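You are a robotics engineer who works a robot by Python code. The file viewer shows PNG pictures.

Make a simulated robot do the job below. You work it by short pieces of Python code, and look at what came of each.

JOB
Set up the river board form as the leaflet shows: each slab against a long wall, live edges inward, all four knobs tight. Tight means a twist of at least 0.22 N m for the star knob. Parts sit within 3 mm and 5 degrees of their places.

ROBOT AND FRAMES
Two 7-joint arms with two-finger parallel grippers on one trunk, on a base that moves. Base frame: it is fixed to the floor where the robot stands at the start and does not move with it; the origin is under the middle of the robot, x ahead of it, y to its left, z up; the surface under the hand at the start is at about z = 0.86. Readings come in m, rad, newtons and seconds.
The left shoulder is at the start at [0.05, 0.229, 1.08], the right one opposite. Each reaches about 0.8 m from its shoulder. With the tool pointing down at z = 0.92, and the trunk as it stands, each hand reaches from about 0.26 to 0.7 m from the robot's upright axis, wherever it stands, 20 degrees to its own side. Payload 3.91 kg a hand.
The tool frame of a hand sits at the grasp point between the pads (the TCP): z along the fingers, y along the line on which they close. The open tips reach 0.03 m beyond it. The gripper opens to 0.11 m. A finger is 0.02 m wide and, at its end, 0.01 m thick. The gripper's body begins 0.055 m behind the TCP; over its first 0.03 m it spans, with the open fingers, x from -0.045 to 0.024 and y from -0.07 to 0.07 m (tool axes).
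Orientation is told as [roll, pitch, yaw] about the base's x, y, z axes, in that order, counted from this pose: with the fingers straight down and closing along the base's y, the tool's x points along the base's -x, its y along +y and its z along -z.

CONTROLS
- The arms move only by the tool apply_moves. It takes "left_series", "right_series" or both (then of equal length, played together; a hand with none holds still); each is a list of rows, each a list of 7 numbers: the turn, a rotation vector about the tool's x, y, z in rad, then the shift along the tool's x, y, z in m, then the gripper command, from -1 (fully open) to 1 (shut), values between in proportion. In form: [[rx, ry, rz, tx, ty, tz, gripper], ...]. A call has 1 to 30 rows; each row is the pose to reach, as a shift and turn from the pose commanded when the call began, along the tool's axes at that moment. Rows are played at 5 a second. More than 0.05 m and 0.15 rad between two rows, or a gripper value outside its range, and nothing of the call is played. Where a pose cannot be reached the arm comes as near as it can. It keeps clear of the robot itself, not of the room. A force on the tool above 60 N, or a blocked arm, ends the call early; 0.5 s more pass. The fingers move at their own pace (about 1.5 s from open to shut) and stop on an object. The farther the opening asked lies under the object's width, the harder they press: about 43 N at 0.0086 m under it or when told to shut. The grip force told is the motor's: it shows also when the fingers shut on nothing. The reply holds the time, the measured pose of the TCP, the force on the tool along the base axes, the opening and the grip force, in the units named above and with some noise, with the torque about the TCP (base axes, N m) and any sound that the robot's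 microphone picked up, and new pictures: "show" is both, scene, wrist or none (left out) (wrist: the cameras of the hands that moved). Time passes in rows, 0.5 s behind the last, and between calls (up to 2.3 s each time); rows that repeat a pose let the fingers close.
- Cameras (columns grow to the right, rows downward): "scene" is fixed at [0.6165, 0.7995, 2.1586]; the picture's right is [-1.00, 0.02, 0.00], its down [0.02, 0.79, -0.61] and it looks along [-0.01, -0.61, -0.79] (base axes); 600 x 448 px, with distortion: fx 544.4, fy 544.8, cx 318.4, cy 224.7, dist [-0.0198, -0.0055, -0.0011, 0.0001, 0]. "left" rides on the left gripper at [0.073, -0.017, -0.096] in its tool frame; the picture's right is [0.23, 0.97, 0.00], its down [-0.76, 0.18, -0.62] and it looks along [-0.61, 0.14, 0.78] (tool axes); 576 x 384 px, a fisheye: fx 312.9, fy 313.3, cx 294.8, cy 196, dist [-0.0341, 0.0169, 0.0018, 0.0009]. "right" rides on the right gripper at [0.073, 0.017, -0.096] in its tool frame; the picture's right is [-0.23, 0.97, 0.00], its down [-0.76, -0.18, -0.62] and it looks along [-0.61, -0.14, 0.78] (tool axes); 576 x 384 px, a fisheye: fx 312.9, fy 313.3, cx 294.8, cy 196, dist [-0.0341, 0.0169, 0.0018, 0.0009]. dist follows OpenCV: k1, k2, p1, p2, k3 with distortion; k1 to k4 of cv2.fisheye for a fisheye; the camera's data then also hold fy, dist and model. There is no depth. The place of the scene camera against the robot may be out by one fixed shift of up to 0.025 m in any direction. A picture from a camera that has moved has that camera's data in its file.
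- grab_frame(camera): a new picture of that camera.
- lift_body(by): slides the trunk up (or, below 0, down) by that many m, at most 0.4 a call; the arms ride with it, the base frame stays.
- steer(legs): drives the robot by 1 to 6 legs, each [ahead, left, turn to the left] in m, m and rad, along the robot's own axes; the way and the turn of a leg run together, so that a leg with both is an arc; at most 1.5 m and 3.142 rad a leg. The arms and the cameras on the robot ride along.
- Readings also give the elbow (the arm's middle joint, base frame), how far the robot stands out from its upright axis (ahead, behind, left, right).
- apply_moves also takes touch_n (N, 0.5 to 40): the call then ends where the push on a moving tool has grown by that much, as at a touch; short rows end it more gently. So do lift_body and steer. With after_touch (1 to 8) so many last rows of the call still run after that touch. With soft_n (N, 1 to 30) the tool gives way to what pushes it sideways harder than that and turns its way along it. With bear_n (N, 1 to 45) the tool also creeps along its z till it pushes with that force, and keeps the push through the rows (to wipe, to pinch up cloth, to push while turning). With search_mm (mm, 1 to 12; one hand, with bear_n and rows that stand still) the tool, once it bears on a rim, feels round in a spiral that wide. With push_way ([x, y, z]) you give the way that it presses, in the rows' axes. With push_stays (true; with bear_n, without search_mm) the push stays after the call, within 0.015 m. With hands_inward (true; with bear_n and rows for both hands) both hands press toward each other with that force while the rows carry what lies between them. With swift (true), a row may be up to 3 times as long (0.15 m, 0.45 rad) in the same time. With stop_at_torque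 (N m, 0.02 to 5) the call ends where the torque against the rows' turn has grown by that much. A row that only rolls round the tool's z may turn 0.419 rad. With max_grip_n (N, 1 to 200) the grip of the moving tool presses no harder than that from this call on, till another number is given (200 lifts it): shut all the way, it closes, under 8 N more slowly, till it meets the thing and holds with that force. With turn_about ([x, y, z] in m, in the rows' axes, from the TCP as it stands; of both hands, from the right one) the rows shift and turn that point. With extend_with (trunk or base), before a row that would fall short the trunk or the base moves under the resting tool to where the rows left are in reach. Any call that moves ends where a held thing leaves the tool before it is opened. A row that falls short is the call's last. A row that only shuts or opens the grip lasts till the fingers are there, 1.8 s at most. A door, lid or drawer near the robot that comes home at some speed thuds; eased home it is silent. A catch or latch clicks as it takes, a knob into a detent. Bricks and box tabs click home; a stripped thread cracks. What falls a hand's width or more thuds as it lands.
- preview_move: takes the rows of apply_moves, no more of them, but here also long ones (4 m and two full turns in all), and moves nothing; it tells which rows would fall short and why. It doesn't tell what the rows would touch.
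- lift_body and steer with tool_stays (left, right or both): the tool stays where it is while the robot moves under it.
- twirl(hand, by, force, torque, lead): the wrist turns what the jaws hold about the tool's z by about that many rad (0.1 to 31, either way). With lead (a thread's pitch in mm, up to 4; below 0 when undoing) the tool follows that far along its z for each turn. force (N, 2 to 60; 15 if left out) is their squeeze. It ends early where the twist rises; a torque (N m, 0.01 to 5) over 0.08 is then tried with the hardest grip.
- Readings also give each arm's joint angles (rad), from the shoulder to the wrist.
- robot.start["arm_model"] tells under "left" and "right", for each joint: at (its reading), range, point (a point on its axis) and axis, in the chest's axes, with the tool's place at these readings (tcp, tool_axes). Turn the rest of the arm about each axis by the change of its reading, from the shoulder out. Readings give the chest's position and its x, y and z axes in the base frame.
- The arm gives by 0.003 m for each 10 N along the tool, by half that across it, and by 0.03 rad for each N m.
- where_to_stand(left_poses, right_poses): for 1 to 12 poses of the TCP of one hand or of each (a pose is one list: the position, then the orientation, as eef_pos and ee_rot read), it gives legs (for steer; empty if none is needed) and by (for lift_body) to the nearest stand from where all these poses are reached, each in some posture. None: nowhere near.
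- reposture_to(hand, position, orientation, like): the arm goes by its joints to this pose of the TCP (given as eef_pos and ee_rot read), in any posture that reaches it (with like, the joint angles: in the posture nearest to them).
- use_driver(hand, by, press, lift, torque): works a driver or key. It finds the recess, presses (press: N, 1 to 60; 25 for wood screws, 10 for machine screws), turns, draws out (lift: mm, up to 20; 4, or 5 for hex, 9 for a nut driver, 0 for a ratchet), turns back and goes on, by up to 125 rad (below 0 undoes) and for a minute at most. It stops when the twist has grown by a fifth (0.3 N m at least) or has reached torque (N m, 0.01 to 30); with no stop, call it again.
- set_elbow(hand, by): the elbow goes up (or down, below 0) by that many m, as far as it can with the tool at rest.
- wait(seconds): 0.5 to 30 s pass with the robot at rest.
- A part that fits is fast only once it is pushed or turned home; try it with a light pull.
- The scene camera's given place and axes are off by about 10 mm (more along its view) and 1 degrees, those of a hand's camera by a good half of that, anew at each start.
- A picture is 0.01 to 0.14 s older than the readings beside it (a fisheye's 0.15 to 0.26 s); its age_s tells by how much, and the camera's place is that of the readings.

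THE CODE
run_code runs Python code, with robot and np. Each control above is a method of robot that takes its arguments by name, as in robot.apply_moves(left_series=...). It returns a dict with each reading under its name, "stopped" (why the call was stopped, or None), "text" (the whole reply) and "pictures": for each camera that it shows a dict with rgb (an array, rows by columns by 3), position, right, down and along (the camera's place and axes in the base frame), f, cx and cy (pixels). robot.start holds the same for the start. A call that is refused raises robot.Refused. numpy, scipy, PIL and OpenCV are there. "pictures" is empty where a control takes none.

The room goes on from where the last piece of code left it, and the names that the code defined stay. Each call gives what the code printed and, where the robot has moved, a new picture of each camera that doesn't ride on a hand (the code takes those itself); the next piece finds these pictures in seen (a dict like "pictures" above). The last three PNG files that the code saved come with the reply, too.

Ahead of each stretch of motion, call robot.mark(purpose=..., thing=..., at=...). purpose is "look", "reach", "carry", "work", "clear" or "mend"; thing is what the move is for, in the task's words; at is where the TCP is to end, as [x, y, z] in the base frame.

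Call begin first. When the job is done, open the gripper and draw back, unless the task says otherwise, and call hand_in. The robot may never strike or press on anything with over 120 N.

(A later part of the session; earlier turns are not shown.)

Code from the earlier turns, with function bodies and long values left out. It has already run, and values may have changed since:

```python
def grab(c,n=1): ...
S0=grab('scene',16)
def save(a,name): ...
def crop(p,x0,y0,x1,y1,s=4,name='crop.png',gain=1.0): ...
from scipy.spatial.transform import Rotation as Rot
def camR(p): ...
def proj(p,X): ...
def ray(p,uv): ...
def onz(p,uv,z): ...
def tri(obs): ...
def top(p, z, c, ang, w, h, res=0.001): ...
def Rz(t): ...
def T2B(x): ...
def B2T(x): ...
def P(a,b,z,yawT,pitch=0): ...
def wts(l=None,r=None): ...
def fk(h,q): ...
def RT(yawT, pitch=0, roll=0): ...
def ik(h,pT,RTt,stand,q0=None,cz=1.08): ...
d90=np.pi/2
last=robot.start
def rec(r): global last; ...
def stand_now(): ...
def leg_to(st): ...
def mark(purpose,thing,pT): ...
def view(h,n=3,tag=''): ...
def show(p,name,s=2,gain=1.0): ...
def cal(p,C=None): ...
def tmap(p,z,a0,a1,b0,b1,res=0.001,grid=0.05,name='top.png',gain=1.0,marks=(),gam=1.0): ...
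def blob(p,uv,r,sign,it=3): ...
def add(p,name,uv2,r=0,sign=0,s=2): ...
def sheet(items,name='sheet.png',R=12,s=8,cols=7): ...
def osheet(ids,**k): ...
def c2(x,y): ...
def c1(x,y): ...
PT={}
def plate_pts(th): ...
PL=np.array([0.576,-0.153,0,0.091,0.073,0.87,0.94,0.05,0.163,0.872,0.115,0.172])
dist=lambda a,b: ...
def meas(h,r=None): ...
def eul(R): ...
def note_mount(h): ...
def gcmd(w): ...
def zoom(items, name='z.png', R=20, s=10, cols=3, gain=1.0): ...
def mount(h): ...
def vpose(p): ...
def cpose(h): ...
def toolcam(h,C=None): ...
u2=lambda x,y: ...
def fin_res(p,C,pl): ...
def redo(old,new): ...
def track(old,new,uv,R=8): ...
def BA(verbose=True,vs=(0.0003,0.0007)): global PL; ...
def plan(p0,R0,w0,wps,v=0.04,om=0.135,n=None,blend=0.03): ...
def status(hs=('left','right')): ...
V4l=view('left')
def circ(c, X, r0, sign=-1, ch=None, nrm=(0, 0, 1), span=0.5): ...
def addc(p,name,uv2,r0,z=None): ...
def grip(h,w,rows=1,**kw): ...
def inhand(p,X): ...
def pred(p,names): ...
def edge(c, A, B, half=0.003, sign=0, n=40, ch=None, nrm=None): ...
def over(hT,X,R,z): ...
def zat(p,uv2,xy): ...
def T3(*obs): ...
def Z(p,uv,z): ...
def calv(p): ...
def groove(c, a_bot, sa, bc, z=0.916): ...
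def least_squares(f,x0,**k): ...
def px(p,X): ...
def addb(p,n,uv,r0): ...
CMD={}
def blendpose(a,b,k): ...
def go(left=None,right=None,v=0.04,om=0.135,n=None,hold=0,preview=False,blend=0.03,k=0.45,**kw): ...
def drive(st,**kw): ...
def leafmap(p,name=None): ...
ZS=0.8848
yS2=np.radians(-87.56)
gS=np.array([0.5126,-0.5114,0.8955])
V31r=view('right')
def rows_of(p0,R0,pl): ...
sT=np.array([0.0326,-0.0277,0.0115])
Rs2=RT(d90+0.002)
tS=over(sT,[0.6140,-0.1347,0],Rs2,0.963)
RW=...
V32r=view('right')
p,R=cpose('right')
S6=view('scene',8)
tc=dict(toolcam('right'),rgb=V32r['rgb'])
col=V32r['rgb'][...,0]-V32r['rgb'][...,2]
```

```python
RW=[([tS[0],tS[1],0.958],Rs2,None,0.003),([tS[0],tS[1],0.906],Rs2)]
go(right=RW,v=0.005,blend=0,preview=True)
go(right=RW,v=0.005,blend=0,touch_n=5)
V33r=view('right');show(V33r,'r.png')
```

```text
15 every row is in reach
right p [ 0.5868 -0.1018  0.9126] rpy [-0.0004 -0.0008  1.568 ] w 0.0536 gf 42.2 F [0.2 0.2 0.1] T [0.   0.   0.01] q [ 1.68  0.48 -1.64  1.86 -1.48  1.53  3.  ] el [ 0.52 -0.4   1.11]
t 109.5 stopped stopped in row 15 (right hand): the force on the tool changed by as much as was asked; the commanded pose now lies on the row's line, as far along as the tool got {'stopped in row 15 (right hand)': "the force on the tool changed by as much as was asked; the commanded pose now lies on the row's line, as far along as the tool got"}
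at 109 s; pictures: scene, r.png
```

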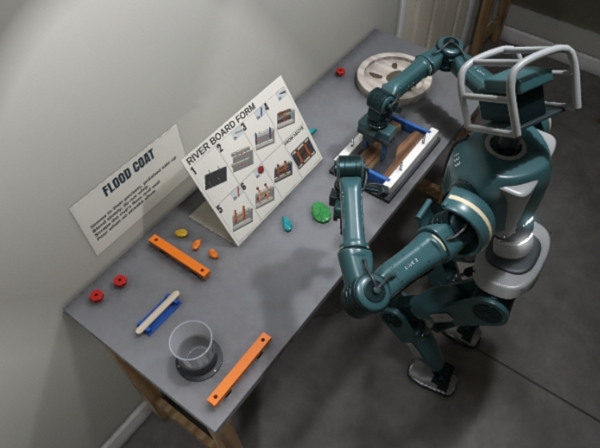

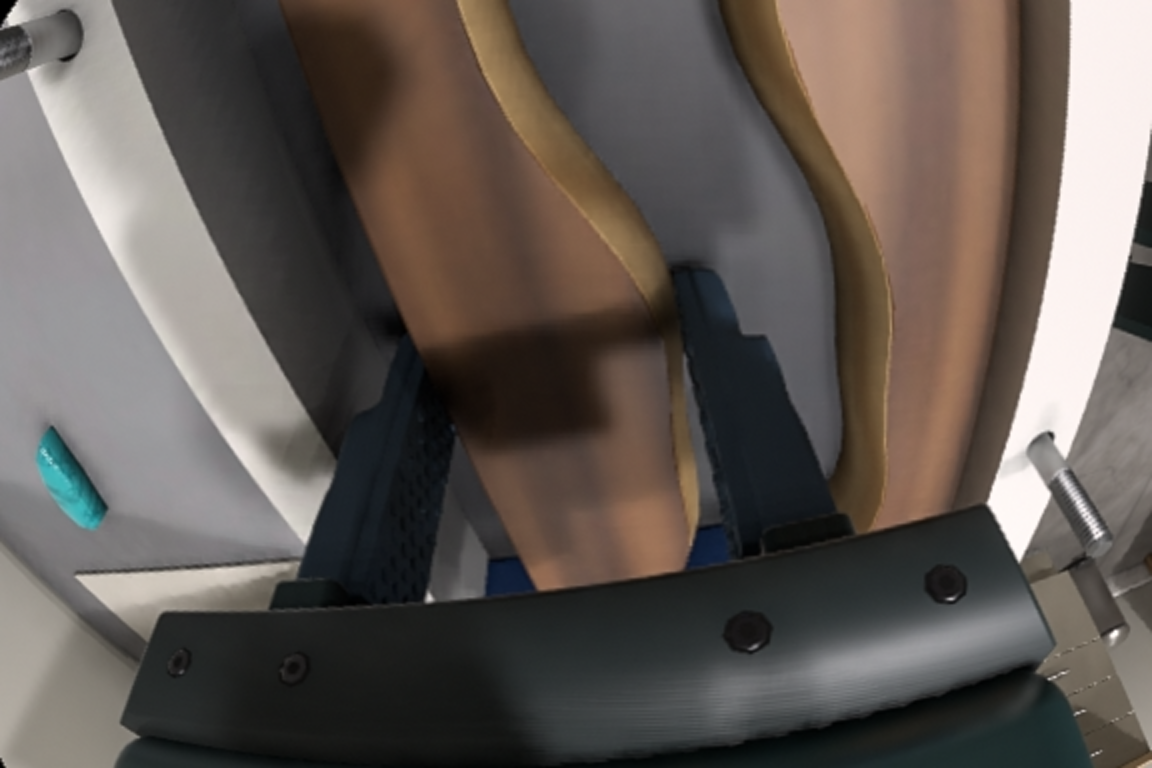

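```python
p,R=cpose('right')
mark('work','second slab',[0.572,-0.119,0.911])
grip('right',0.060)
CMD['right']=cpose('right');Rp=RT(d90+0.14)
RW=[(p+[0,0,0.029],RT(d90+0.01),None,0.02),((0.575,-0.106,0.944),RT(d90+0.06),0.0,0.01),((0.5435,-0.119,0.942),Rp,None,0.012),((0.5435,-0.119,0.912),None,None,0.015)]
go(right=RW,v=0.02,blend=0.005,preview=True)
go(right=RW,v=0.02,blend=0.005)
p,R=cpose('right')
if abs(p[2]-0.912)<0.003 and last['stopped'] is None:
    go(right=[((0.580,-0.119,0.912),Rp)],v=0.004,blend=0,touch_n=4.5)
V34r=view('right');show(V34r,'r.png');S7=view('scene',8);crop(S7,320,85,460,205,8,'c1.png',1.2)
```

```text
right p [ 0.5868 -0.1018  0.9125] rpy [-0.0005 -0.0009  1.5681] w 0.0606 gf 0.1 F [0.4 0.3 0.9] T [ 0.02  0.01 -0.02] q [ 1.68  0.48 -1.64  1.86 -1.48  1.53  3.  ] el [ 0.52 -0.4   1.11]
t 110.0 stopped None {'left_mean force': [-0.03, 0.0, 0.26], 'right_mean force': [-0.19, -0.2, 0.24]}
10 every row is in reach
right p [ 0.5439 -0.1193  0.9103] rpy [0.0005 0.0015 1.7112] w 0.0 gf 31.2 F [ 0.1 -0.8 -0.1] T [0.   0.01 0.  ] q [ 1.68  0.56 -1.62  2.05 -1.49  1.53  2.97] el [ 0.51 -0.42  1.11]
t 112.3 stopped None {}
right p [ 0.5727 -0.1193  0.9135] rpy [0.0049 0.0014 1.7156] w 0.0 gf 31.2 F [-1.2  0.7 -0.3] T [-0.01  0.02  0.  ] q [ 1.67  0.54 -1.62  1.93 -1.48  1.54  2.87] el [ 0.52 -0.41  1.11]
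t 115.2 stopped stopped in row 12 (right hand): the force on the tool changed by as much as was asked; the commanded pose now lies on the row's line, as far along as the tool got {'stopped in row 12 (right hand)': "the force on the tool changed by as much as was asked; the commanded pose now lies on the row's line, as far along as the tool got"}
at 115 s; pictures: scene, r.png, c1.png
```

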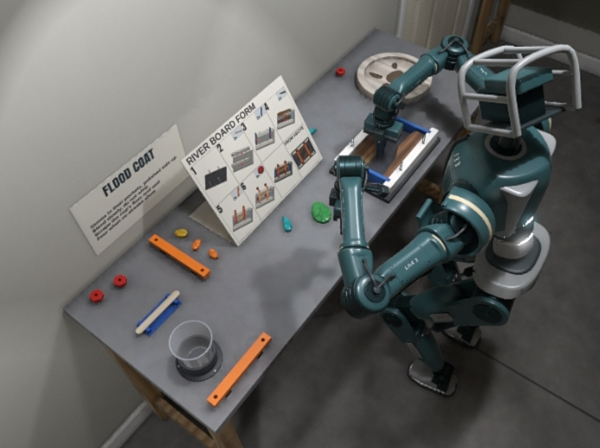

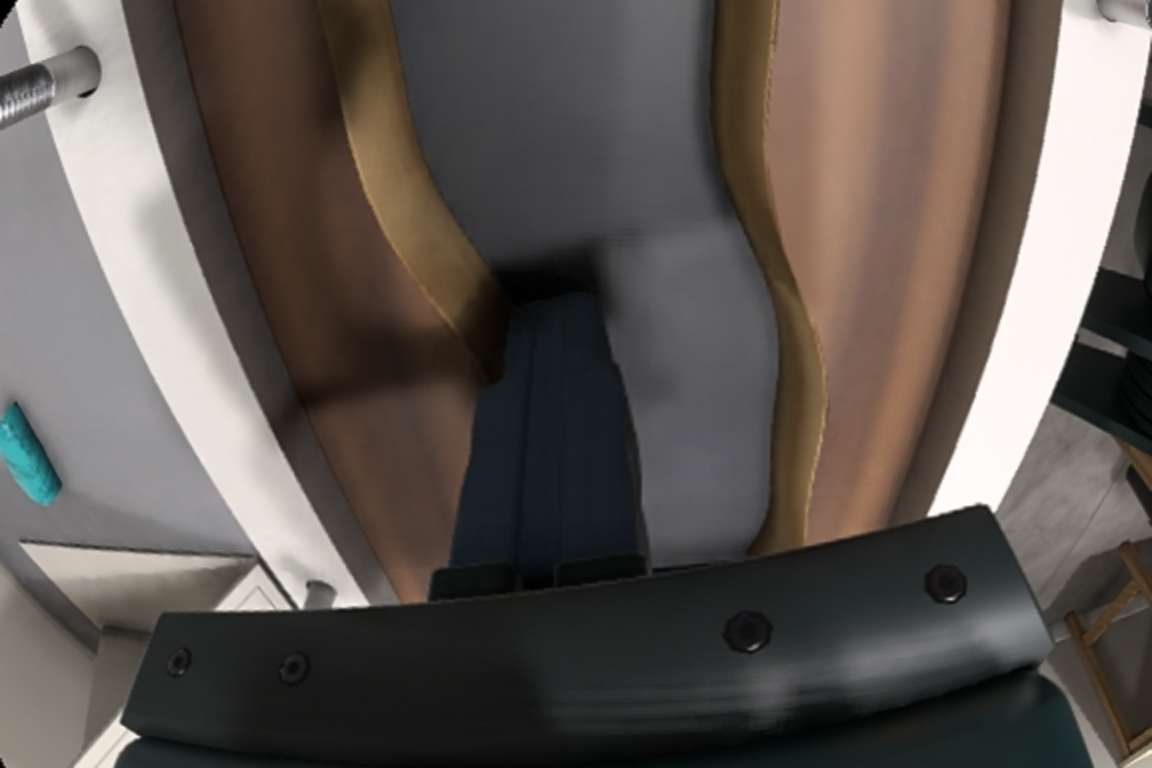

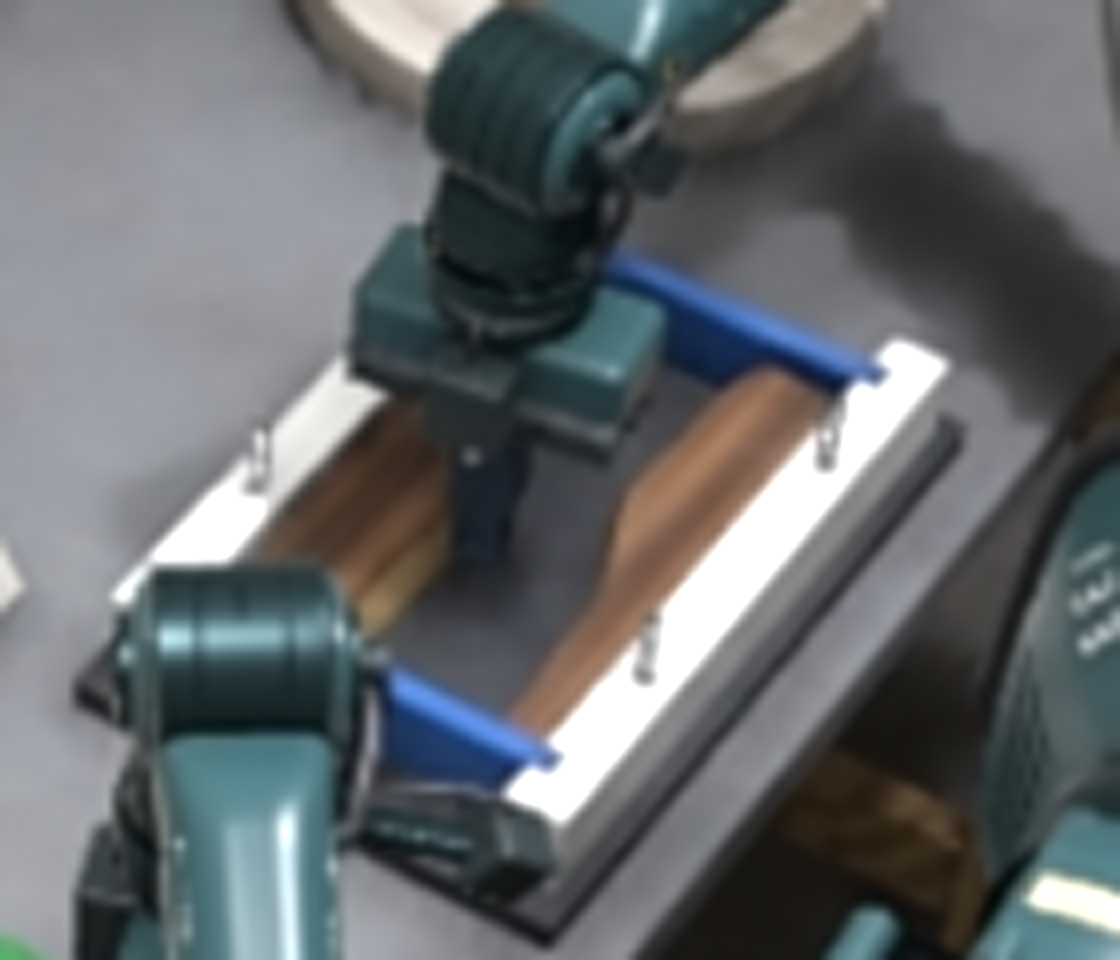

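```python
p,R=cpose('right')
mark('clear','second slab',[0.52,-0.42,1.02])
go(right=[(p+[-0.005,0,0.004],Rp,None,0.01),((0.565,-0.125,0.96),None,None,0.03),((0.555,-0.215,1.01),RT(d90+0.3),None,0.03)],blend=0.005,hold=2)
V35r=view('right');show(V35r,'r.png')
tmap(V35r,0.9005,0.45,0.68,-0.28,0.02,0.00025,0.01,'m1.png',gain=1.3)
S8=view('scene',8)
def circ3(p,uvs):
    return [Z(p,uv,0.86) for uv in uvs]
print('cup base',Z(S8,(396,716),0.865))
for z in(0.96,0.98,1.0): print(z,[Z(S8,uv,z).round(3) for uv in[(338,684),(425,680),(386,641),(377,719)]])
print('leaflet',[Z(S8,uv,0.862).round(3) for uv in[(475,491),(646,317)]])
c=cal(S8)
for uv,b in(((364,321),0.41),((562,151),-0.01)):
    d=ray(c,u2(*uv))[0];o=c['position'];print(o+d*(b-o[1])/d[1])
print('feet',Z(S0,(879,446),0),Z(S0,(330,841),0))
```

```text
right p [ 0.5578 -0.2142  1.0076] rpy [-0.0067 -0.0058  1.8645] w 0.0 gf 31.3 F [0.4 0.  0.4] T [-0.   -0.01  0.01] q [ 1.82  0.85 -1.46  2.06 -1.29  1.74  2.57] el [ 0.46 -0.49  1.13]
t 117.5 stopped None {'left_mean force': [0.31, 0.27, -0.32], 'right_mean force': [-0.22, -0.39, -0.01]}
cup base [0.5768 0.7271 0.865 ]
0.96 [array([0.618, 0.757, 0.96 ]), array([0.538, 0.693, 0.96 ]), array([0.611, 0.683, 0.96 ]), array([0.55 , 0.762, 0.96 ])]
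0.98 [array([0.608, 0.761, 0.98 ]), array([0.529, 0.698, 0.98 ]), array([0.601, 0.688, 0.98 ]), array([0.541, 0.765, 0.98 ])]
1.0 [array([0.597, 0.765, 1.   ]), array([0.521, 0.703, 1.   ]), array([0.59 , 0.693, 1.   ]), array([0.532, 0.769, 1.   ])]
leaflet [array([0.721, 0.411, 0.862]), array([ 0.719, -0.008,  0.862])]
[0.8672 0.41   1.1224]
[ 0.8739 -0.01    1.1185]
feet [ 0.4749 -0.6551  0.    ] [0.8836 0.8176 0.    ]
at 118 s; pictures: scene, r.png, m1.png
```

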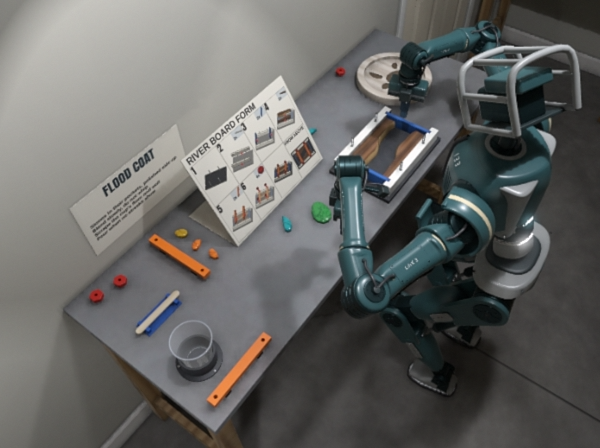

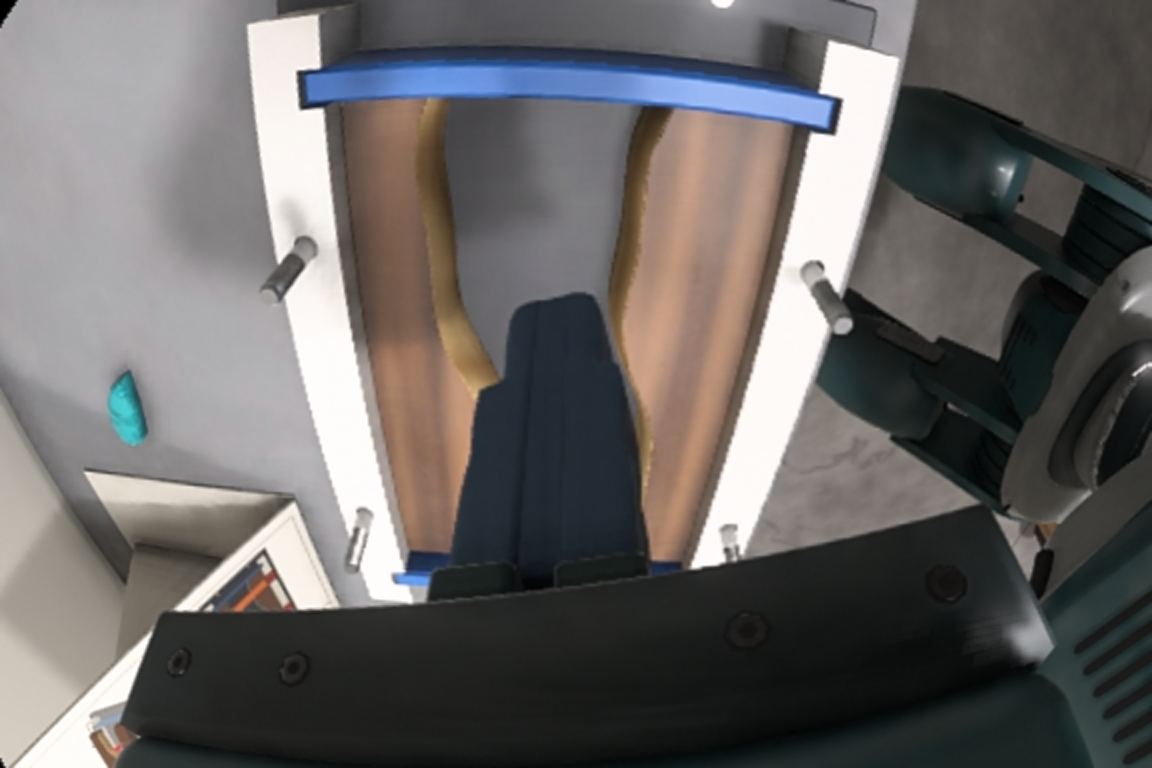

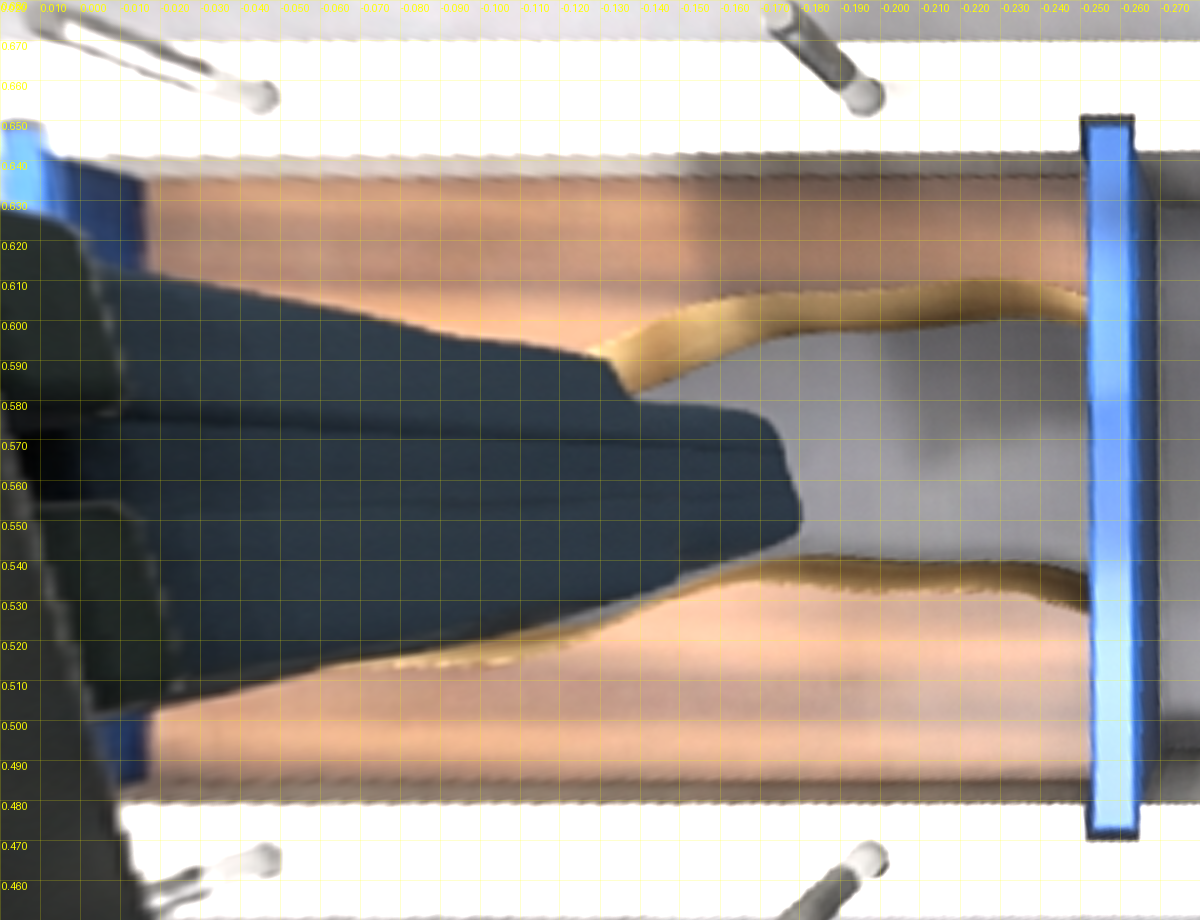

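```python
print(pred(V35r,['tRF','tRN','tLF']))
addb(V35r,'tRN',(842,325),0.003);addb(V35r,'tRF',(269,296),0.003);add(V35r,'tLF',(352,569));add(V32r,'tLN',(1004,407));addb(V32r,'tRF',(127,19),0.003)
BA(['bar2N','bar2F','bar1R','bar1L','k1','k2','k3','k4'])
b2=(PT['bar2N']+PT['bar2F'])/2
mark('reach','clamp bar',[b2[0],b2[1],0.895])
drive((0.205,0.08,-0.35))
d=PT['bar2F']-PT['bar2N'];yb2=np.arctan2(d[1],d[0])+np.pi
LW=[((0.63,0.47,1.02),RT(1.7),0.055),((b2[0]-0.01,b2[1],0.965),RT(yb2))]
RW=[((0.44,-0.33,1.02),RT(-3.3),0.06),((0.40,-0.38,1.02),RT(-1.9))]
go(left=LW,right=RW,preview=True,om=0.143)
```

```text
{'tRF': array([270.6, 293.6]), 'tRN': array([844.6, 323.5]), 'tLF': array([350.8, 568.6])}
tRN (array([ 0.4723, -0.2037,  0.9486]), np.float64(0.003132169011451667), np.float64(0.00013957851445028574)) [ 0.472  -0.2045  0.9486]
tRF (array([ 0.6481, -0.2039,  0.9486]), np.float64(0.0024866055426769895), np.float64(0.0004098638114002892)) [ 0.6474 -0.2045  0.9486]
tRF (array([ 0.6479, -0.2059,  0.9486]), np.float64(0.00322151384536314), np.float64(0.0004015369487411787)) [ 0.6474 -0.2045  0.9486]
cost 103.0 nobs 97
left [-0.0004 -0.0009  0.0021 -0.0076 -0.0009 -0.0011] sd [0.0002 0.0007 0.0008 0.0015 0.0009 0.0007]
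right [ 0.0035 -0.0061 -0.0015  0.0033 -0.0214 -0.0042] sd [0.0003 0.0007 0.0008 0.0015 0.0013 0.0009]
scene [ 0.0149 -0.0073  0.022   0.0189  0.0067  0.0026] sd [0.004  0.0046 0.0022 0.0028 0.0025 0.0015]
PL [ 0.5596 -0.1345  0.0001  0.0877  0.0701  0.8752  0.9488  0.0501  0.1574  0.875   0.1088  0.1646] 
 sd [0.0001 0.0002 0.0008 0.0001 0.0001 0.0011 0.001  0.0001 0.0002 0.0011 0.0003 0.0003]
bar1L [0.4673 0.7776 0.8898] [0.001  0.0006 0.0012]
bar1R [0.4688 0.6021 0.8899] [0.0007 0.0005 0.0012]
bar2F [0.9065 0.5424 0.8899] [0.0005 0.0006 0.0012]
bar2N [0.7311 0.5408 0.8899] [0.0004 0.0006 0.0012]
k1 [0.4879 0.1662 0.8817] [0.0003 0.0003 0.0011]
k2 [0.8966 0.6909 0.8817] [0.0012 0.0011 0.0011]
k3 [0.9126 0.7593 0.8817] [0.0013 0.0011 0.0011]
k4 [ 0.925  -0.4032  0.8727] [0.0031 0.0029 0.0021]
bad [(1, 'bLN', array([ 0.9, -0.5])), (1, 'bLF', array([ 0.9, -1.1])), (1, 'cLN', array([-0.2,  1.3])), (2, 'bLF', array([ 1.1, -0.3])), (9, 'cRN', array([1.3, 0.7])), (30, 'tRF', array([-0.6, -1.1]))]
dv big {2: array([ 0.0123, -0.0051, -0.0036, -0.0001, -0.0111,  0.012 ]), 3: array([ 0.0095, -0.0038, -0.0034, -0.0006, -0.0101,  0.0153]), 30: array([-0.0004,  0.0003, -0.0001,  0.0005, -0.0004,  0.0014])}
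[ 0.2012  0.0762 -0.348 ]
left p [0.5823 0.2575 1.0195] rpy [ 0.0043  0.0054 -0.049 ] w 0.04 gf 0.0 F [ 0.1  0.3 -0.3] T [0.02 0.02 0.  ] q [ 2.16  1.35 -1.7   2.28 -1.17  1.83 -1.87] el [0.49 0.53 1.13]
right p [ 0.4934 -0.2145  1.0088] rpy [-0.0067 -0.0068  1.4665] w 0.0 gf 30.8 F [-0.2  0.4 -0.2] T [ 0.   -0.09 -0.01] q [ 1.82  0.85 -1.46  2.06 -1.29  1.74  2.57] el [ 0.29 -0.44  1.14]
t 119.5 stopped None {}
25 every row is in reach
at 120 s; pictures: scene
```

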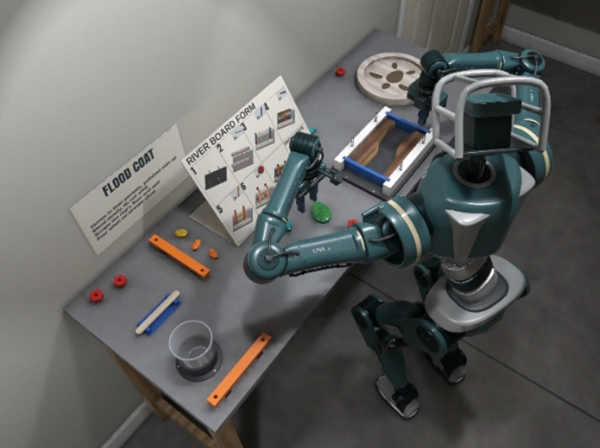

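```python
go(left=LW,right=RW,om=0.143,hold=2)
V36l=view('left');show(V36l,'l.png');print(pred(V36l,['bar2N','bar2F']))
```

```text
left p [0.8089 0.5428 0.9657] rpy [-0.0003  0.0036 -3.1352] w 0.0549 gf 0.0 F [-0.5  0.3  0.4] T [-0.03  0.03  0.  ] q [ 1.59  1.31 -1.31  0.97 -1.73  1.81 -0.  ] el [0.52 0.52 1.09]
right p [ 0.3999 -0.379   1.0198] rpy [ 0.0048  0.0027 -1.9043] w 0.0594 gf 0.1 F [0.9 0.2 0.5] T [ 0.03 -0.    0.02] q [ 1.64  1.4  -1.2   2.07 -1.34  1.95 -0.86] el [ 0.13 -0.46  1.09]
t 125.0 stopped None {'left_mean force': [0.03, 0.21, -0.13], 'right_mean force': [-0.24, -0.05, 0.1]}
{'bar2N': array([544.5, 430.3]), 'bar2F': array([680.9, -90.1])}
at 125 s; pictures: scene, l.png
```

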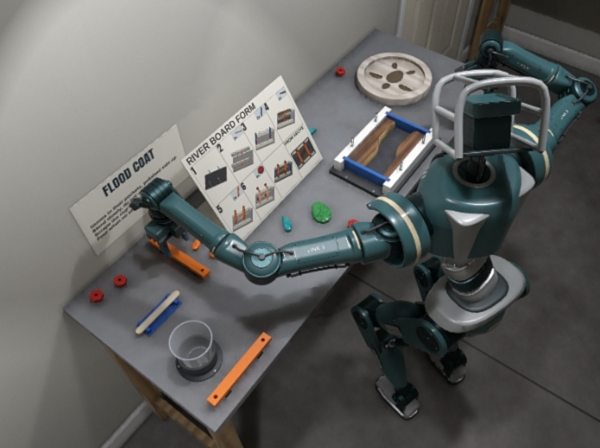

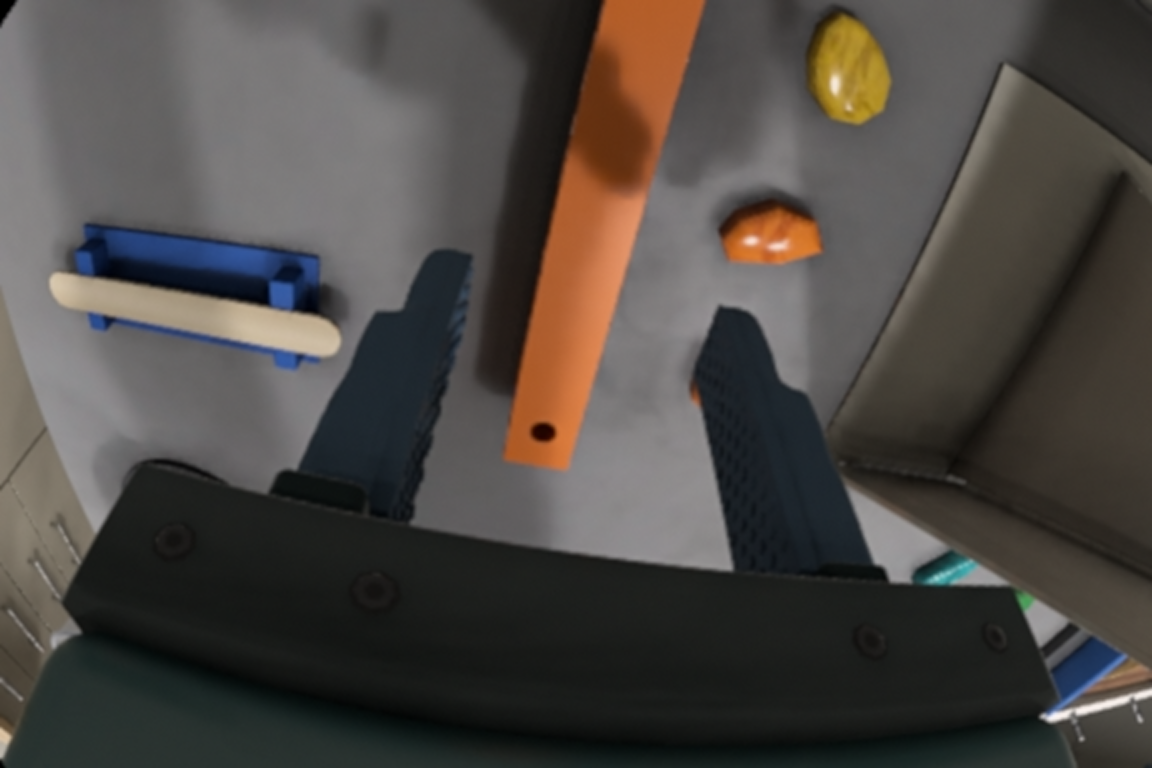

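```python
addc(V36l,'bar2N',(543,432),0.0045)
BA(['bar2N','bar2F'])
c=calv(V36l);zb=PT['bar2N'][2]
e1=edge(c,[0.76,0.5535,zb],[0.88,0.5547,zb],0.003,ch=V36l['rgb'][...,0]);e2=edge(c,[0.76,0.5285,zb],[0.88,0.5297,zb],0.003,ch=V36l['rgb'][...,0]-V36l['rgb'][...,2]);print(e1,e2)
c4=calv(V4l);col=V4l['rgb'][...,0]-V4l['rgb'][...,2]
print(edge(c4,[0.77,0.5285,0.876],[0.765,0.5285,0.876],0.005,nrm=(0,0,1),ch=col,n=8),edge(c4,[0.83,0.529,0.876],[0.80,0.529,0.876],0.005,nrm=(0,0,1),ch=col))
b2=(PT['bar2N']+PT['bar2F'])/2;d=PT['bar2F']-PT['bar2N'];yb2=np.arctan2(d[1],d[0])+np.pi
gb=np.array([b2[0],b2[1],0.902])
go(left=[(gb+[0,0,0.03],RT(yb2),0.046),(gb,None)],v=0.02,blend=0.01,hold=1)
pa=cpose('left')
grip('left',0.0)
V37l=view('left');show(V37l,'l.png')
print(pa[1].T@(b2-pa[0]));bT=inhand(V37l,b2);print(bT)
tc=dict(toolcam('left'),rgb=V37l['rgb']);col=V37l['rgb'][...,0]-V37l['rgb'][...,2]
for y in(-0.0125,0.0125): print(edge(tc,[0.065,y,bT[2]],[0.015,y,bT[2]],0.003,ch=col))
```

```text
bar2N [0.7303 0.5412 0.8899] r 0.00445 e 0.00022 was [0.7311 0.5408 0.8899]
cost 104.4 nobs 98
left [-0.0004 -0.0009  0.0021 -0.0077 -0.0011 -0.0008] sd [0.0002 0.0007 0.0008 0.0015 0.0009 0.0007]
right [ 0.0035 -0.0061 -0.0014  0.0032 -0.0215 -0.0041] sd [0.0003 0.0007 0.0008 0.0015 0.0013 0.0009]
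scene [ 0.0151 -0.0074  0.022   0.019   0.0068  0.0028] sd [0.004  0.0045 0.002  0.0028 0.0025 0.0014]
PL [ 0.5596 -0.1345  0.0003  0.0877  0.0701  0.8751  0.9488  0.0501  0.1574  0.8749  0.1088  0.1647] 
 sd [0.0001 0.0002 0.0008 0.0001 0.0001 0.0011 0.001  0.0001 0.0002 0.0011 0.0003 0.0003]
bar2F [0.9063 0.5425 0.8899] [0.0004 0.0005 0.0011]
bar2N [0.7309 0.5409 0.8899] [0.0003 0.0003 0.0011]
bad [(1, 'bLN', array([ 0.9, -0.5])), (1, 'bLF', array([ 0.9, -1.1])), (1, 'cLN', array([-0.2,  1.3])), (2, 'bLF', array([ 1.1, -0.3])), (9, 'cRN', array([1.2, 0.7])), (30, 'tRF', array([-0.6, -1.1]))]
dv big {2: array([ 0.0123, -0.0052, -0.0037,  0.0001, -0.0111,  0.0119]), 3: array([ 0.0095, -0.0039, -0.0034, -0.0005, -0.0101,  0.0154]), 30: array([-0.0004,  0.0003, -0.0001,  0.0005, -0.0004,  0.0014])}
(array([0.76  , 0.5538, 0.8899]), array([0.88  , 0.555 , 0.8899]), np.float64(0.00014116702568177456)) (array([0.76  , 0.5288, 0.8899]), array([0.88  , 0.5297, 0.8899]), np.float64(6.986441780191303e-05))
(array([0.77  , 0.5285, 0.8745]), array([0.765 , 0.5285, 0.8745]), np.float64(0.00012900874379616085)) (array([0.83  , 0.529 , 0.8747]), array([0.8   , 0.529 , 0.8743]), np.float64(8.897642129387733e-05))
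left p [0.8196 0.5417 0.9028] rpy [-0.0008  0.0043 -3.1359] w 0.046 gf 0.1 F [-0.6 -0.5  0.1] T [ 0.02  0.   -0.01] q [ 1.46  1.3  -1.37  0.95 -1.65  1.63 -0.  ] el [0.52 0.52 1.08]
t 126.5 stopped None {}
left p [0.8195 0.5418 0.9028] rpy [-0.001   0.0045 -3.1358] w 0.024 gf 43.1 F [ 0.1 -0.2 -0.8] T [-0.03  0.   -0.02] q [ 1.45  1.3  -1.37  0.95 -1.65  1.63 -0.  ] el [0.52 0.52 1.08]
t 127.7 stopped None {'left_mean force': [-0.13, -0.1, 0.21], 'right_mean force': [0.04, -0.24, 0.11]}
[-0.001   0.      0.0128]
[-0.001   0.0001  0.0129]
(array([ 0.065 , -0.0129,  0.0129]), array([ 0.015 , -0.0127,  0.0129]), np.float64(8.943860006171902e-05))
(array([0.065 , 0.0124, 0.0129]), array([0.015 , 0.0126, 0.0129]), np.float64(7.080444611422756e-05))
at 128 s; pictures: scene, l.png
```

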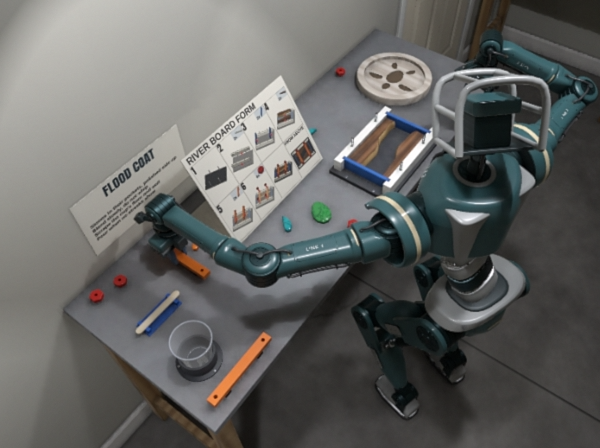

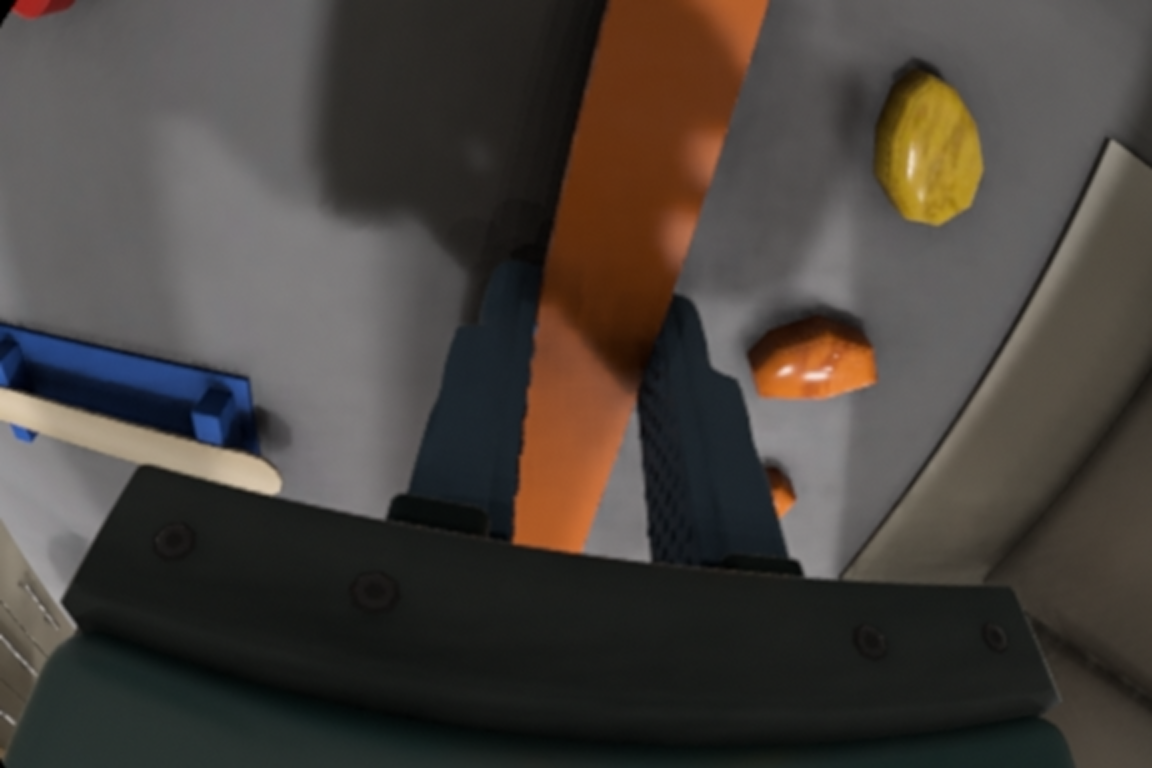

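```python
bT=np.array([-0.001,-0.0001,0.0129]);Rb=RT(np.pi+PL[2])
tb=over(bT,(PT['tRF']+PT['tRN'])/2,Rb,0.985);print(tb)
mark('carry','clamp bar',[tb[0],tb[1],0.944])
p,R=CMD['left']
LW=[(p+[0,0,0.04],None,None,0.025),((0.76,0.54,0.995),Rb),((0.60,0.45,1.005),None),((tb[0],0.15,1.005),None),((tb[0],tb[1]+0.03,1.0),None),(tb,None,None,0.015)]
go(left=LW,preview=True,hold=2,v=0.043)
```

```text
[ 0.5606 -0.2047  0.985 ]
27 every row is in reach
at 128 s; pictures: scene
```

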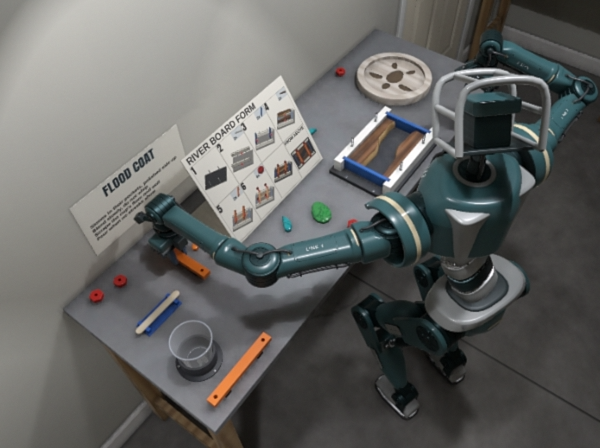

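```python
go(left=LW,hold=2,v=0.043)
V38l=view('left');V38r=view('right');show(V38l,'l.png');show(V38r,'r.png');p,R=cpose('left');print('err',tb-p,p+R@(bT+[0.0877,0,0.015]),p+R@(bT+[-0.0877,0,0.015]));print(pred(V38l,['tLF','tLN','tRN','tRF','sRF','sRN']))
```

```text
left p [ 0.5631 -0.2049  0.9873] rpy [-0.0016 -0.0047 -3.1399] w 0.024 gf 43.5 F [ 0.2  0.3 -1.2] T [ 0.01  0.02 -0.04] q [ 1.74 -0.23 -1.47  1.06 -1.46  1.71  1.66] el [0.57 0.09 1.13]
t 133.6 stopped None {'left_mean force': [0.51, -0.14, -0.76], 'right_mean force': [0.04, 0.63, -0.12]}
err [-0.0024  0.0002 -0.0023] [ 0.6496 -0.2047  0.959 ] [ 0.4742 -0.205   0.9598]
{'tLF': array([ 89.5, -89.3]), 'tLN': array([154.5, 449.6]), 'tRN': array([526.1, 530. ]), 'tRF': array([685.2, -54.6]), 'sRF': array([860.3, 138.5]), 'sRN': array([764.2, 361.3])}
at 134 s; pictures: scene, l.png, r.png
```

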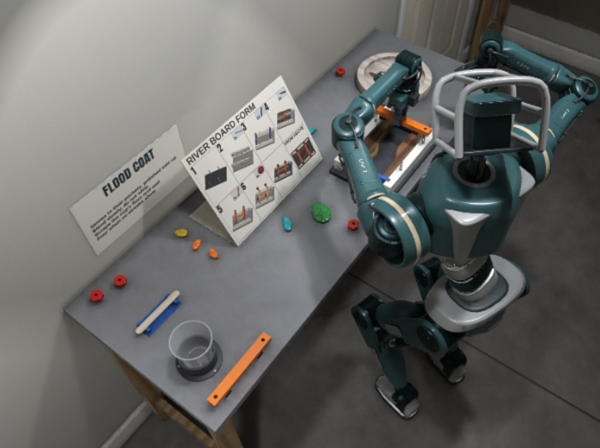

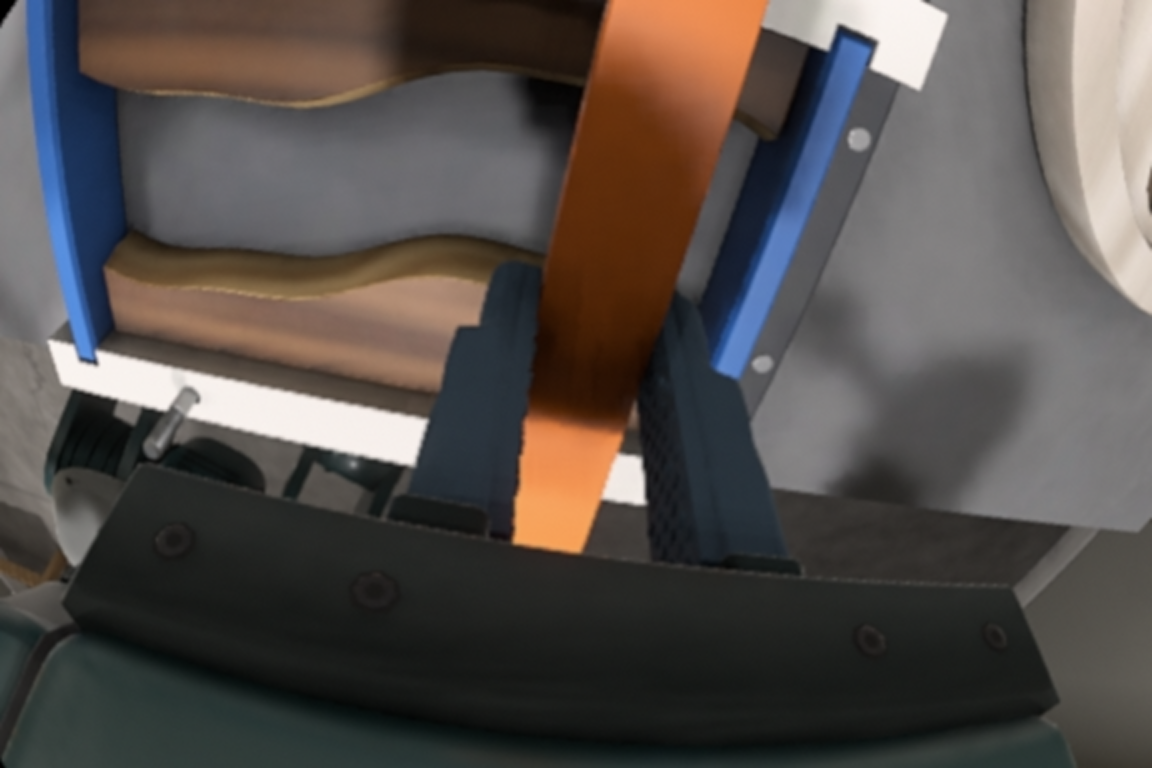

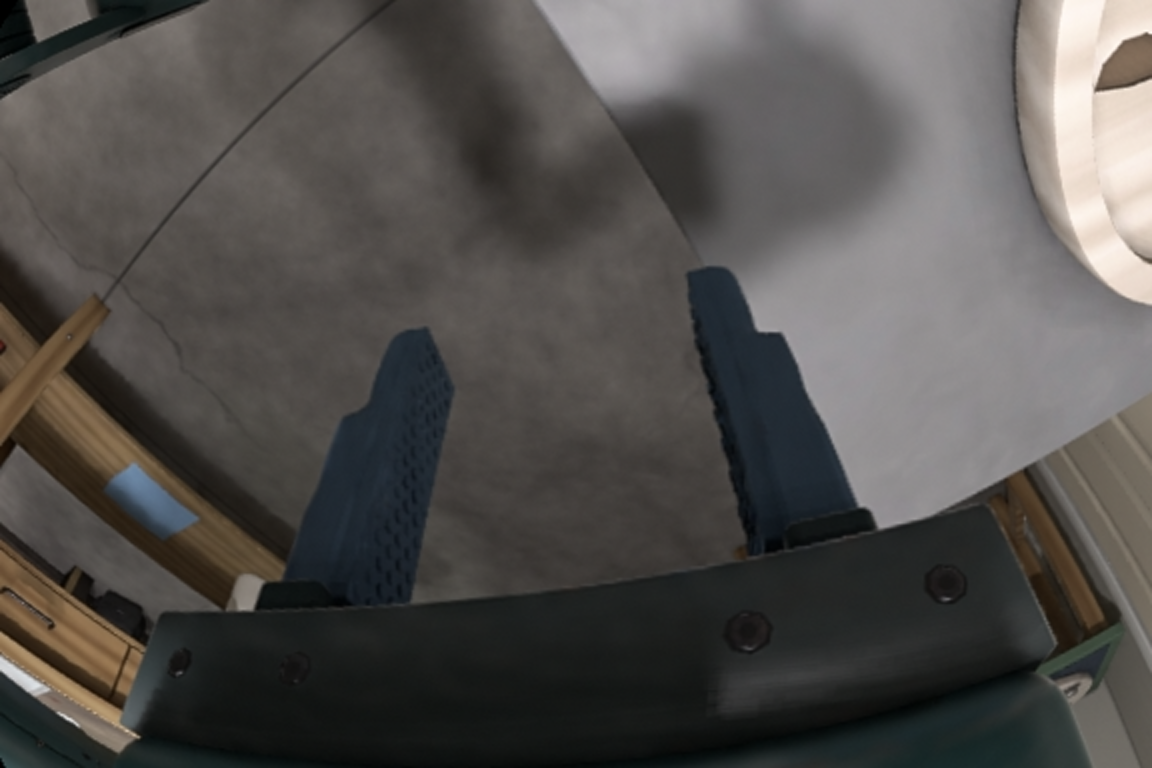

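```python
addb(V38l,'sRF',(859,139),0.0045);addb(V38l,'sRN',(763,364),0.0045);add(V38l,'tLN',(153,451))
BA(False)
tb=over(bT,(PT['tRF']+PT['tRN'])/2,Rb,0.981);print(tb,V38l['dv'])
CMD['left']=blendpose(CMD['left'],cpose('left'),0.5)
go(left=[(tb,Rb)],n=3,hold=1)
p,R=cpose('left');print('holes',p+R@(bT+[0.0877,0,0.015]),p+R@(bT+[-0.0877,0,0.015]),PT['tRF'],PT['tRN'])
```

```text
sRF (array([ 0.6093, -0.2915,  0.8749]), np.float64(0.00437265485827229), np.float64(0.0001691302611387569)) [ 0.6097 -0.2919  0.8749]
sRN (array([ 0.5081, -0.2917,  0.8749]), np.float64(0.004346458389510816), np.float64(0.0002562018967937915)) [ 0.5096 -0.2919  0.8749]
cost 107.8 nobs 101
left [-0.0003 -0.0008  0.0021 -0.0086 -0.0013 -0.0008] sd [0.0002 0.0007 0.0008 0.0015 0.0009 0.0007]
right [ 0.0035 -0.006  -0.0015  0.0031 -0.0216 -0.0041] sd [0.0003 0.0007 0.0008 0.0014 0.0013 0.0009]
scene [ 0.0157 -0.0077  0.0217  0.0192  0.0071  0.0029] sd [0.004  0.0045 0.002  0.0028 0.0025 0.0014]
PL [ 0.5595 -0.1345  0.0002  0.0877  0.0701  0.8752  0.9489  0.0501  0.1573  0.8751  0.1088  0.1646] 
 sd [0.0001 0.0001 0.0008 0.0001 0.0001 0.0011 0.001  0.0001 0.0002 0.0011 0.0003 0.0003]
bad [(1, 'bLN', array([ 1. , -0.5])), (1, 'bLF', array([ 0.9, -1.1])), (1, 'cLN', array([-0.2,  1.3])), (2, 'bLF', array([ 1.1, -0.3])), (9, 'cRN', array([1.3, 0.7])), (30, 'tRF', array([-0.6, -1. ]))]
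dv big {2: array([ 0.0122, -0.0053, -0.0037,  0.001 , -0.0109,  0.012 ]), 3: array([ 0.0097, -0.004 , -0.0035, -0.0001, -0.0095,  0.0152]), 30: array([-0.0004,  0.0003, -0.0001,  0.0005, -0.0004,  0.0015])}
[ 0.5605 -0.2047  0.981 ] [ 0.0003 -0.0003  0.     -0.0004 -0.0004  0.    ]
left p [ 0.5621 -0.2063  0.9807] rpy [-0.0012 -0.0037 -3.1379] w 0.024 gf 42.9 F [ 0.1  0.7 -1.1] T [ 0.    0.03 -0.01] q [ 1.73 -0.23 -1.48  1.07 -1.46  1.7   1.67] el [0.57 0.09 1.13]
t 134.6 stopped None {}
holes [ 0.6487 -0.2059  0.9525] [ 0.4733 -0.2065  0.9532] [ 0.6473 -0.2045  0.9489] [ 0.4718 -0.2046  0.9489]
at 135 s; pictures: scene
```

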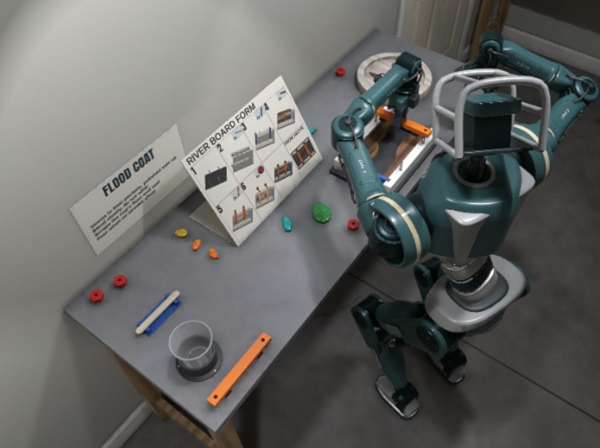

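```python
CMD['left']=blendpose(CMD['left'],cpose('left'),0.6)
go(left=[([tb[0],tb[1],0.9795],Rb,None,0.001),([tb[0],tb[1],0.974],Rb,None,0.002),([tb[0],tb[1],0.938],Rb)],v=0.005,blend=0,touch_n=4)
V39l=view('left');show(V39l,'l.png');p,R=cpose('left');print('holes',p+R@(bT+[0.0877,0,0.015]),p+R@(bT+[-0.0877,0,0.015]))
S9=view('scene',8);crop(S9,340,80,450,190,9,'c1.png',1.2)
```

```text
left p [ 0.5609 -0.2038  0.9447] rpy [ 0.0046  0.0031 -3.1389] w 0.024 gf 43.5 F [ 0.6 -0.6  1.1] T [ 0.02 -0.03  0.  ] q [ 1.66 -0.21 -1.52  1.13 -1.5   1.63  1.69] el [0.58 0.1  1.12]
t 138.1 stopped stopped in row 15 (left hand): the force on the tool changed by as much as was asked; the commanded pose now lies on the row's line, as far along as the tool got {'stopped in row 15 (left hand)': "the force on the tool changed by as much as was asked; the commanded pose now lies on the row's line, as far along as the tool got"}
holes [ 0.6477 -0.2036  0.9171] [ 0.4723 -0.204   0.9166]
at 138 s; pictures: scene, l.png, c1.png
```

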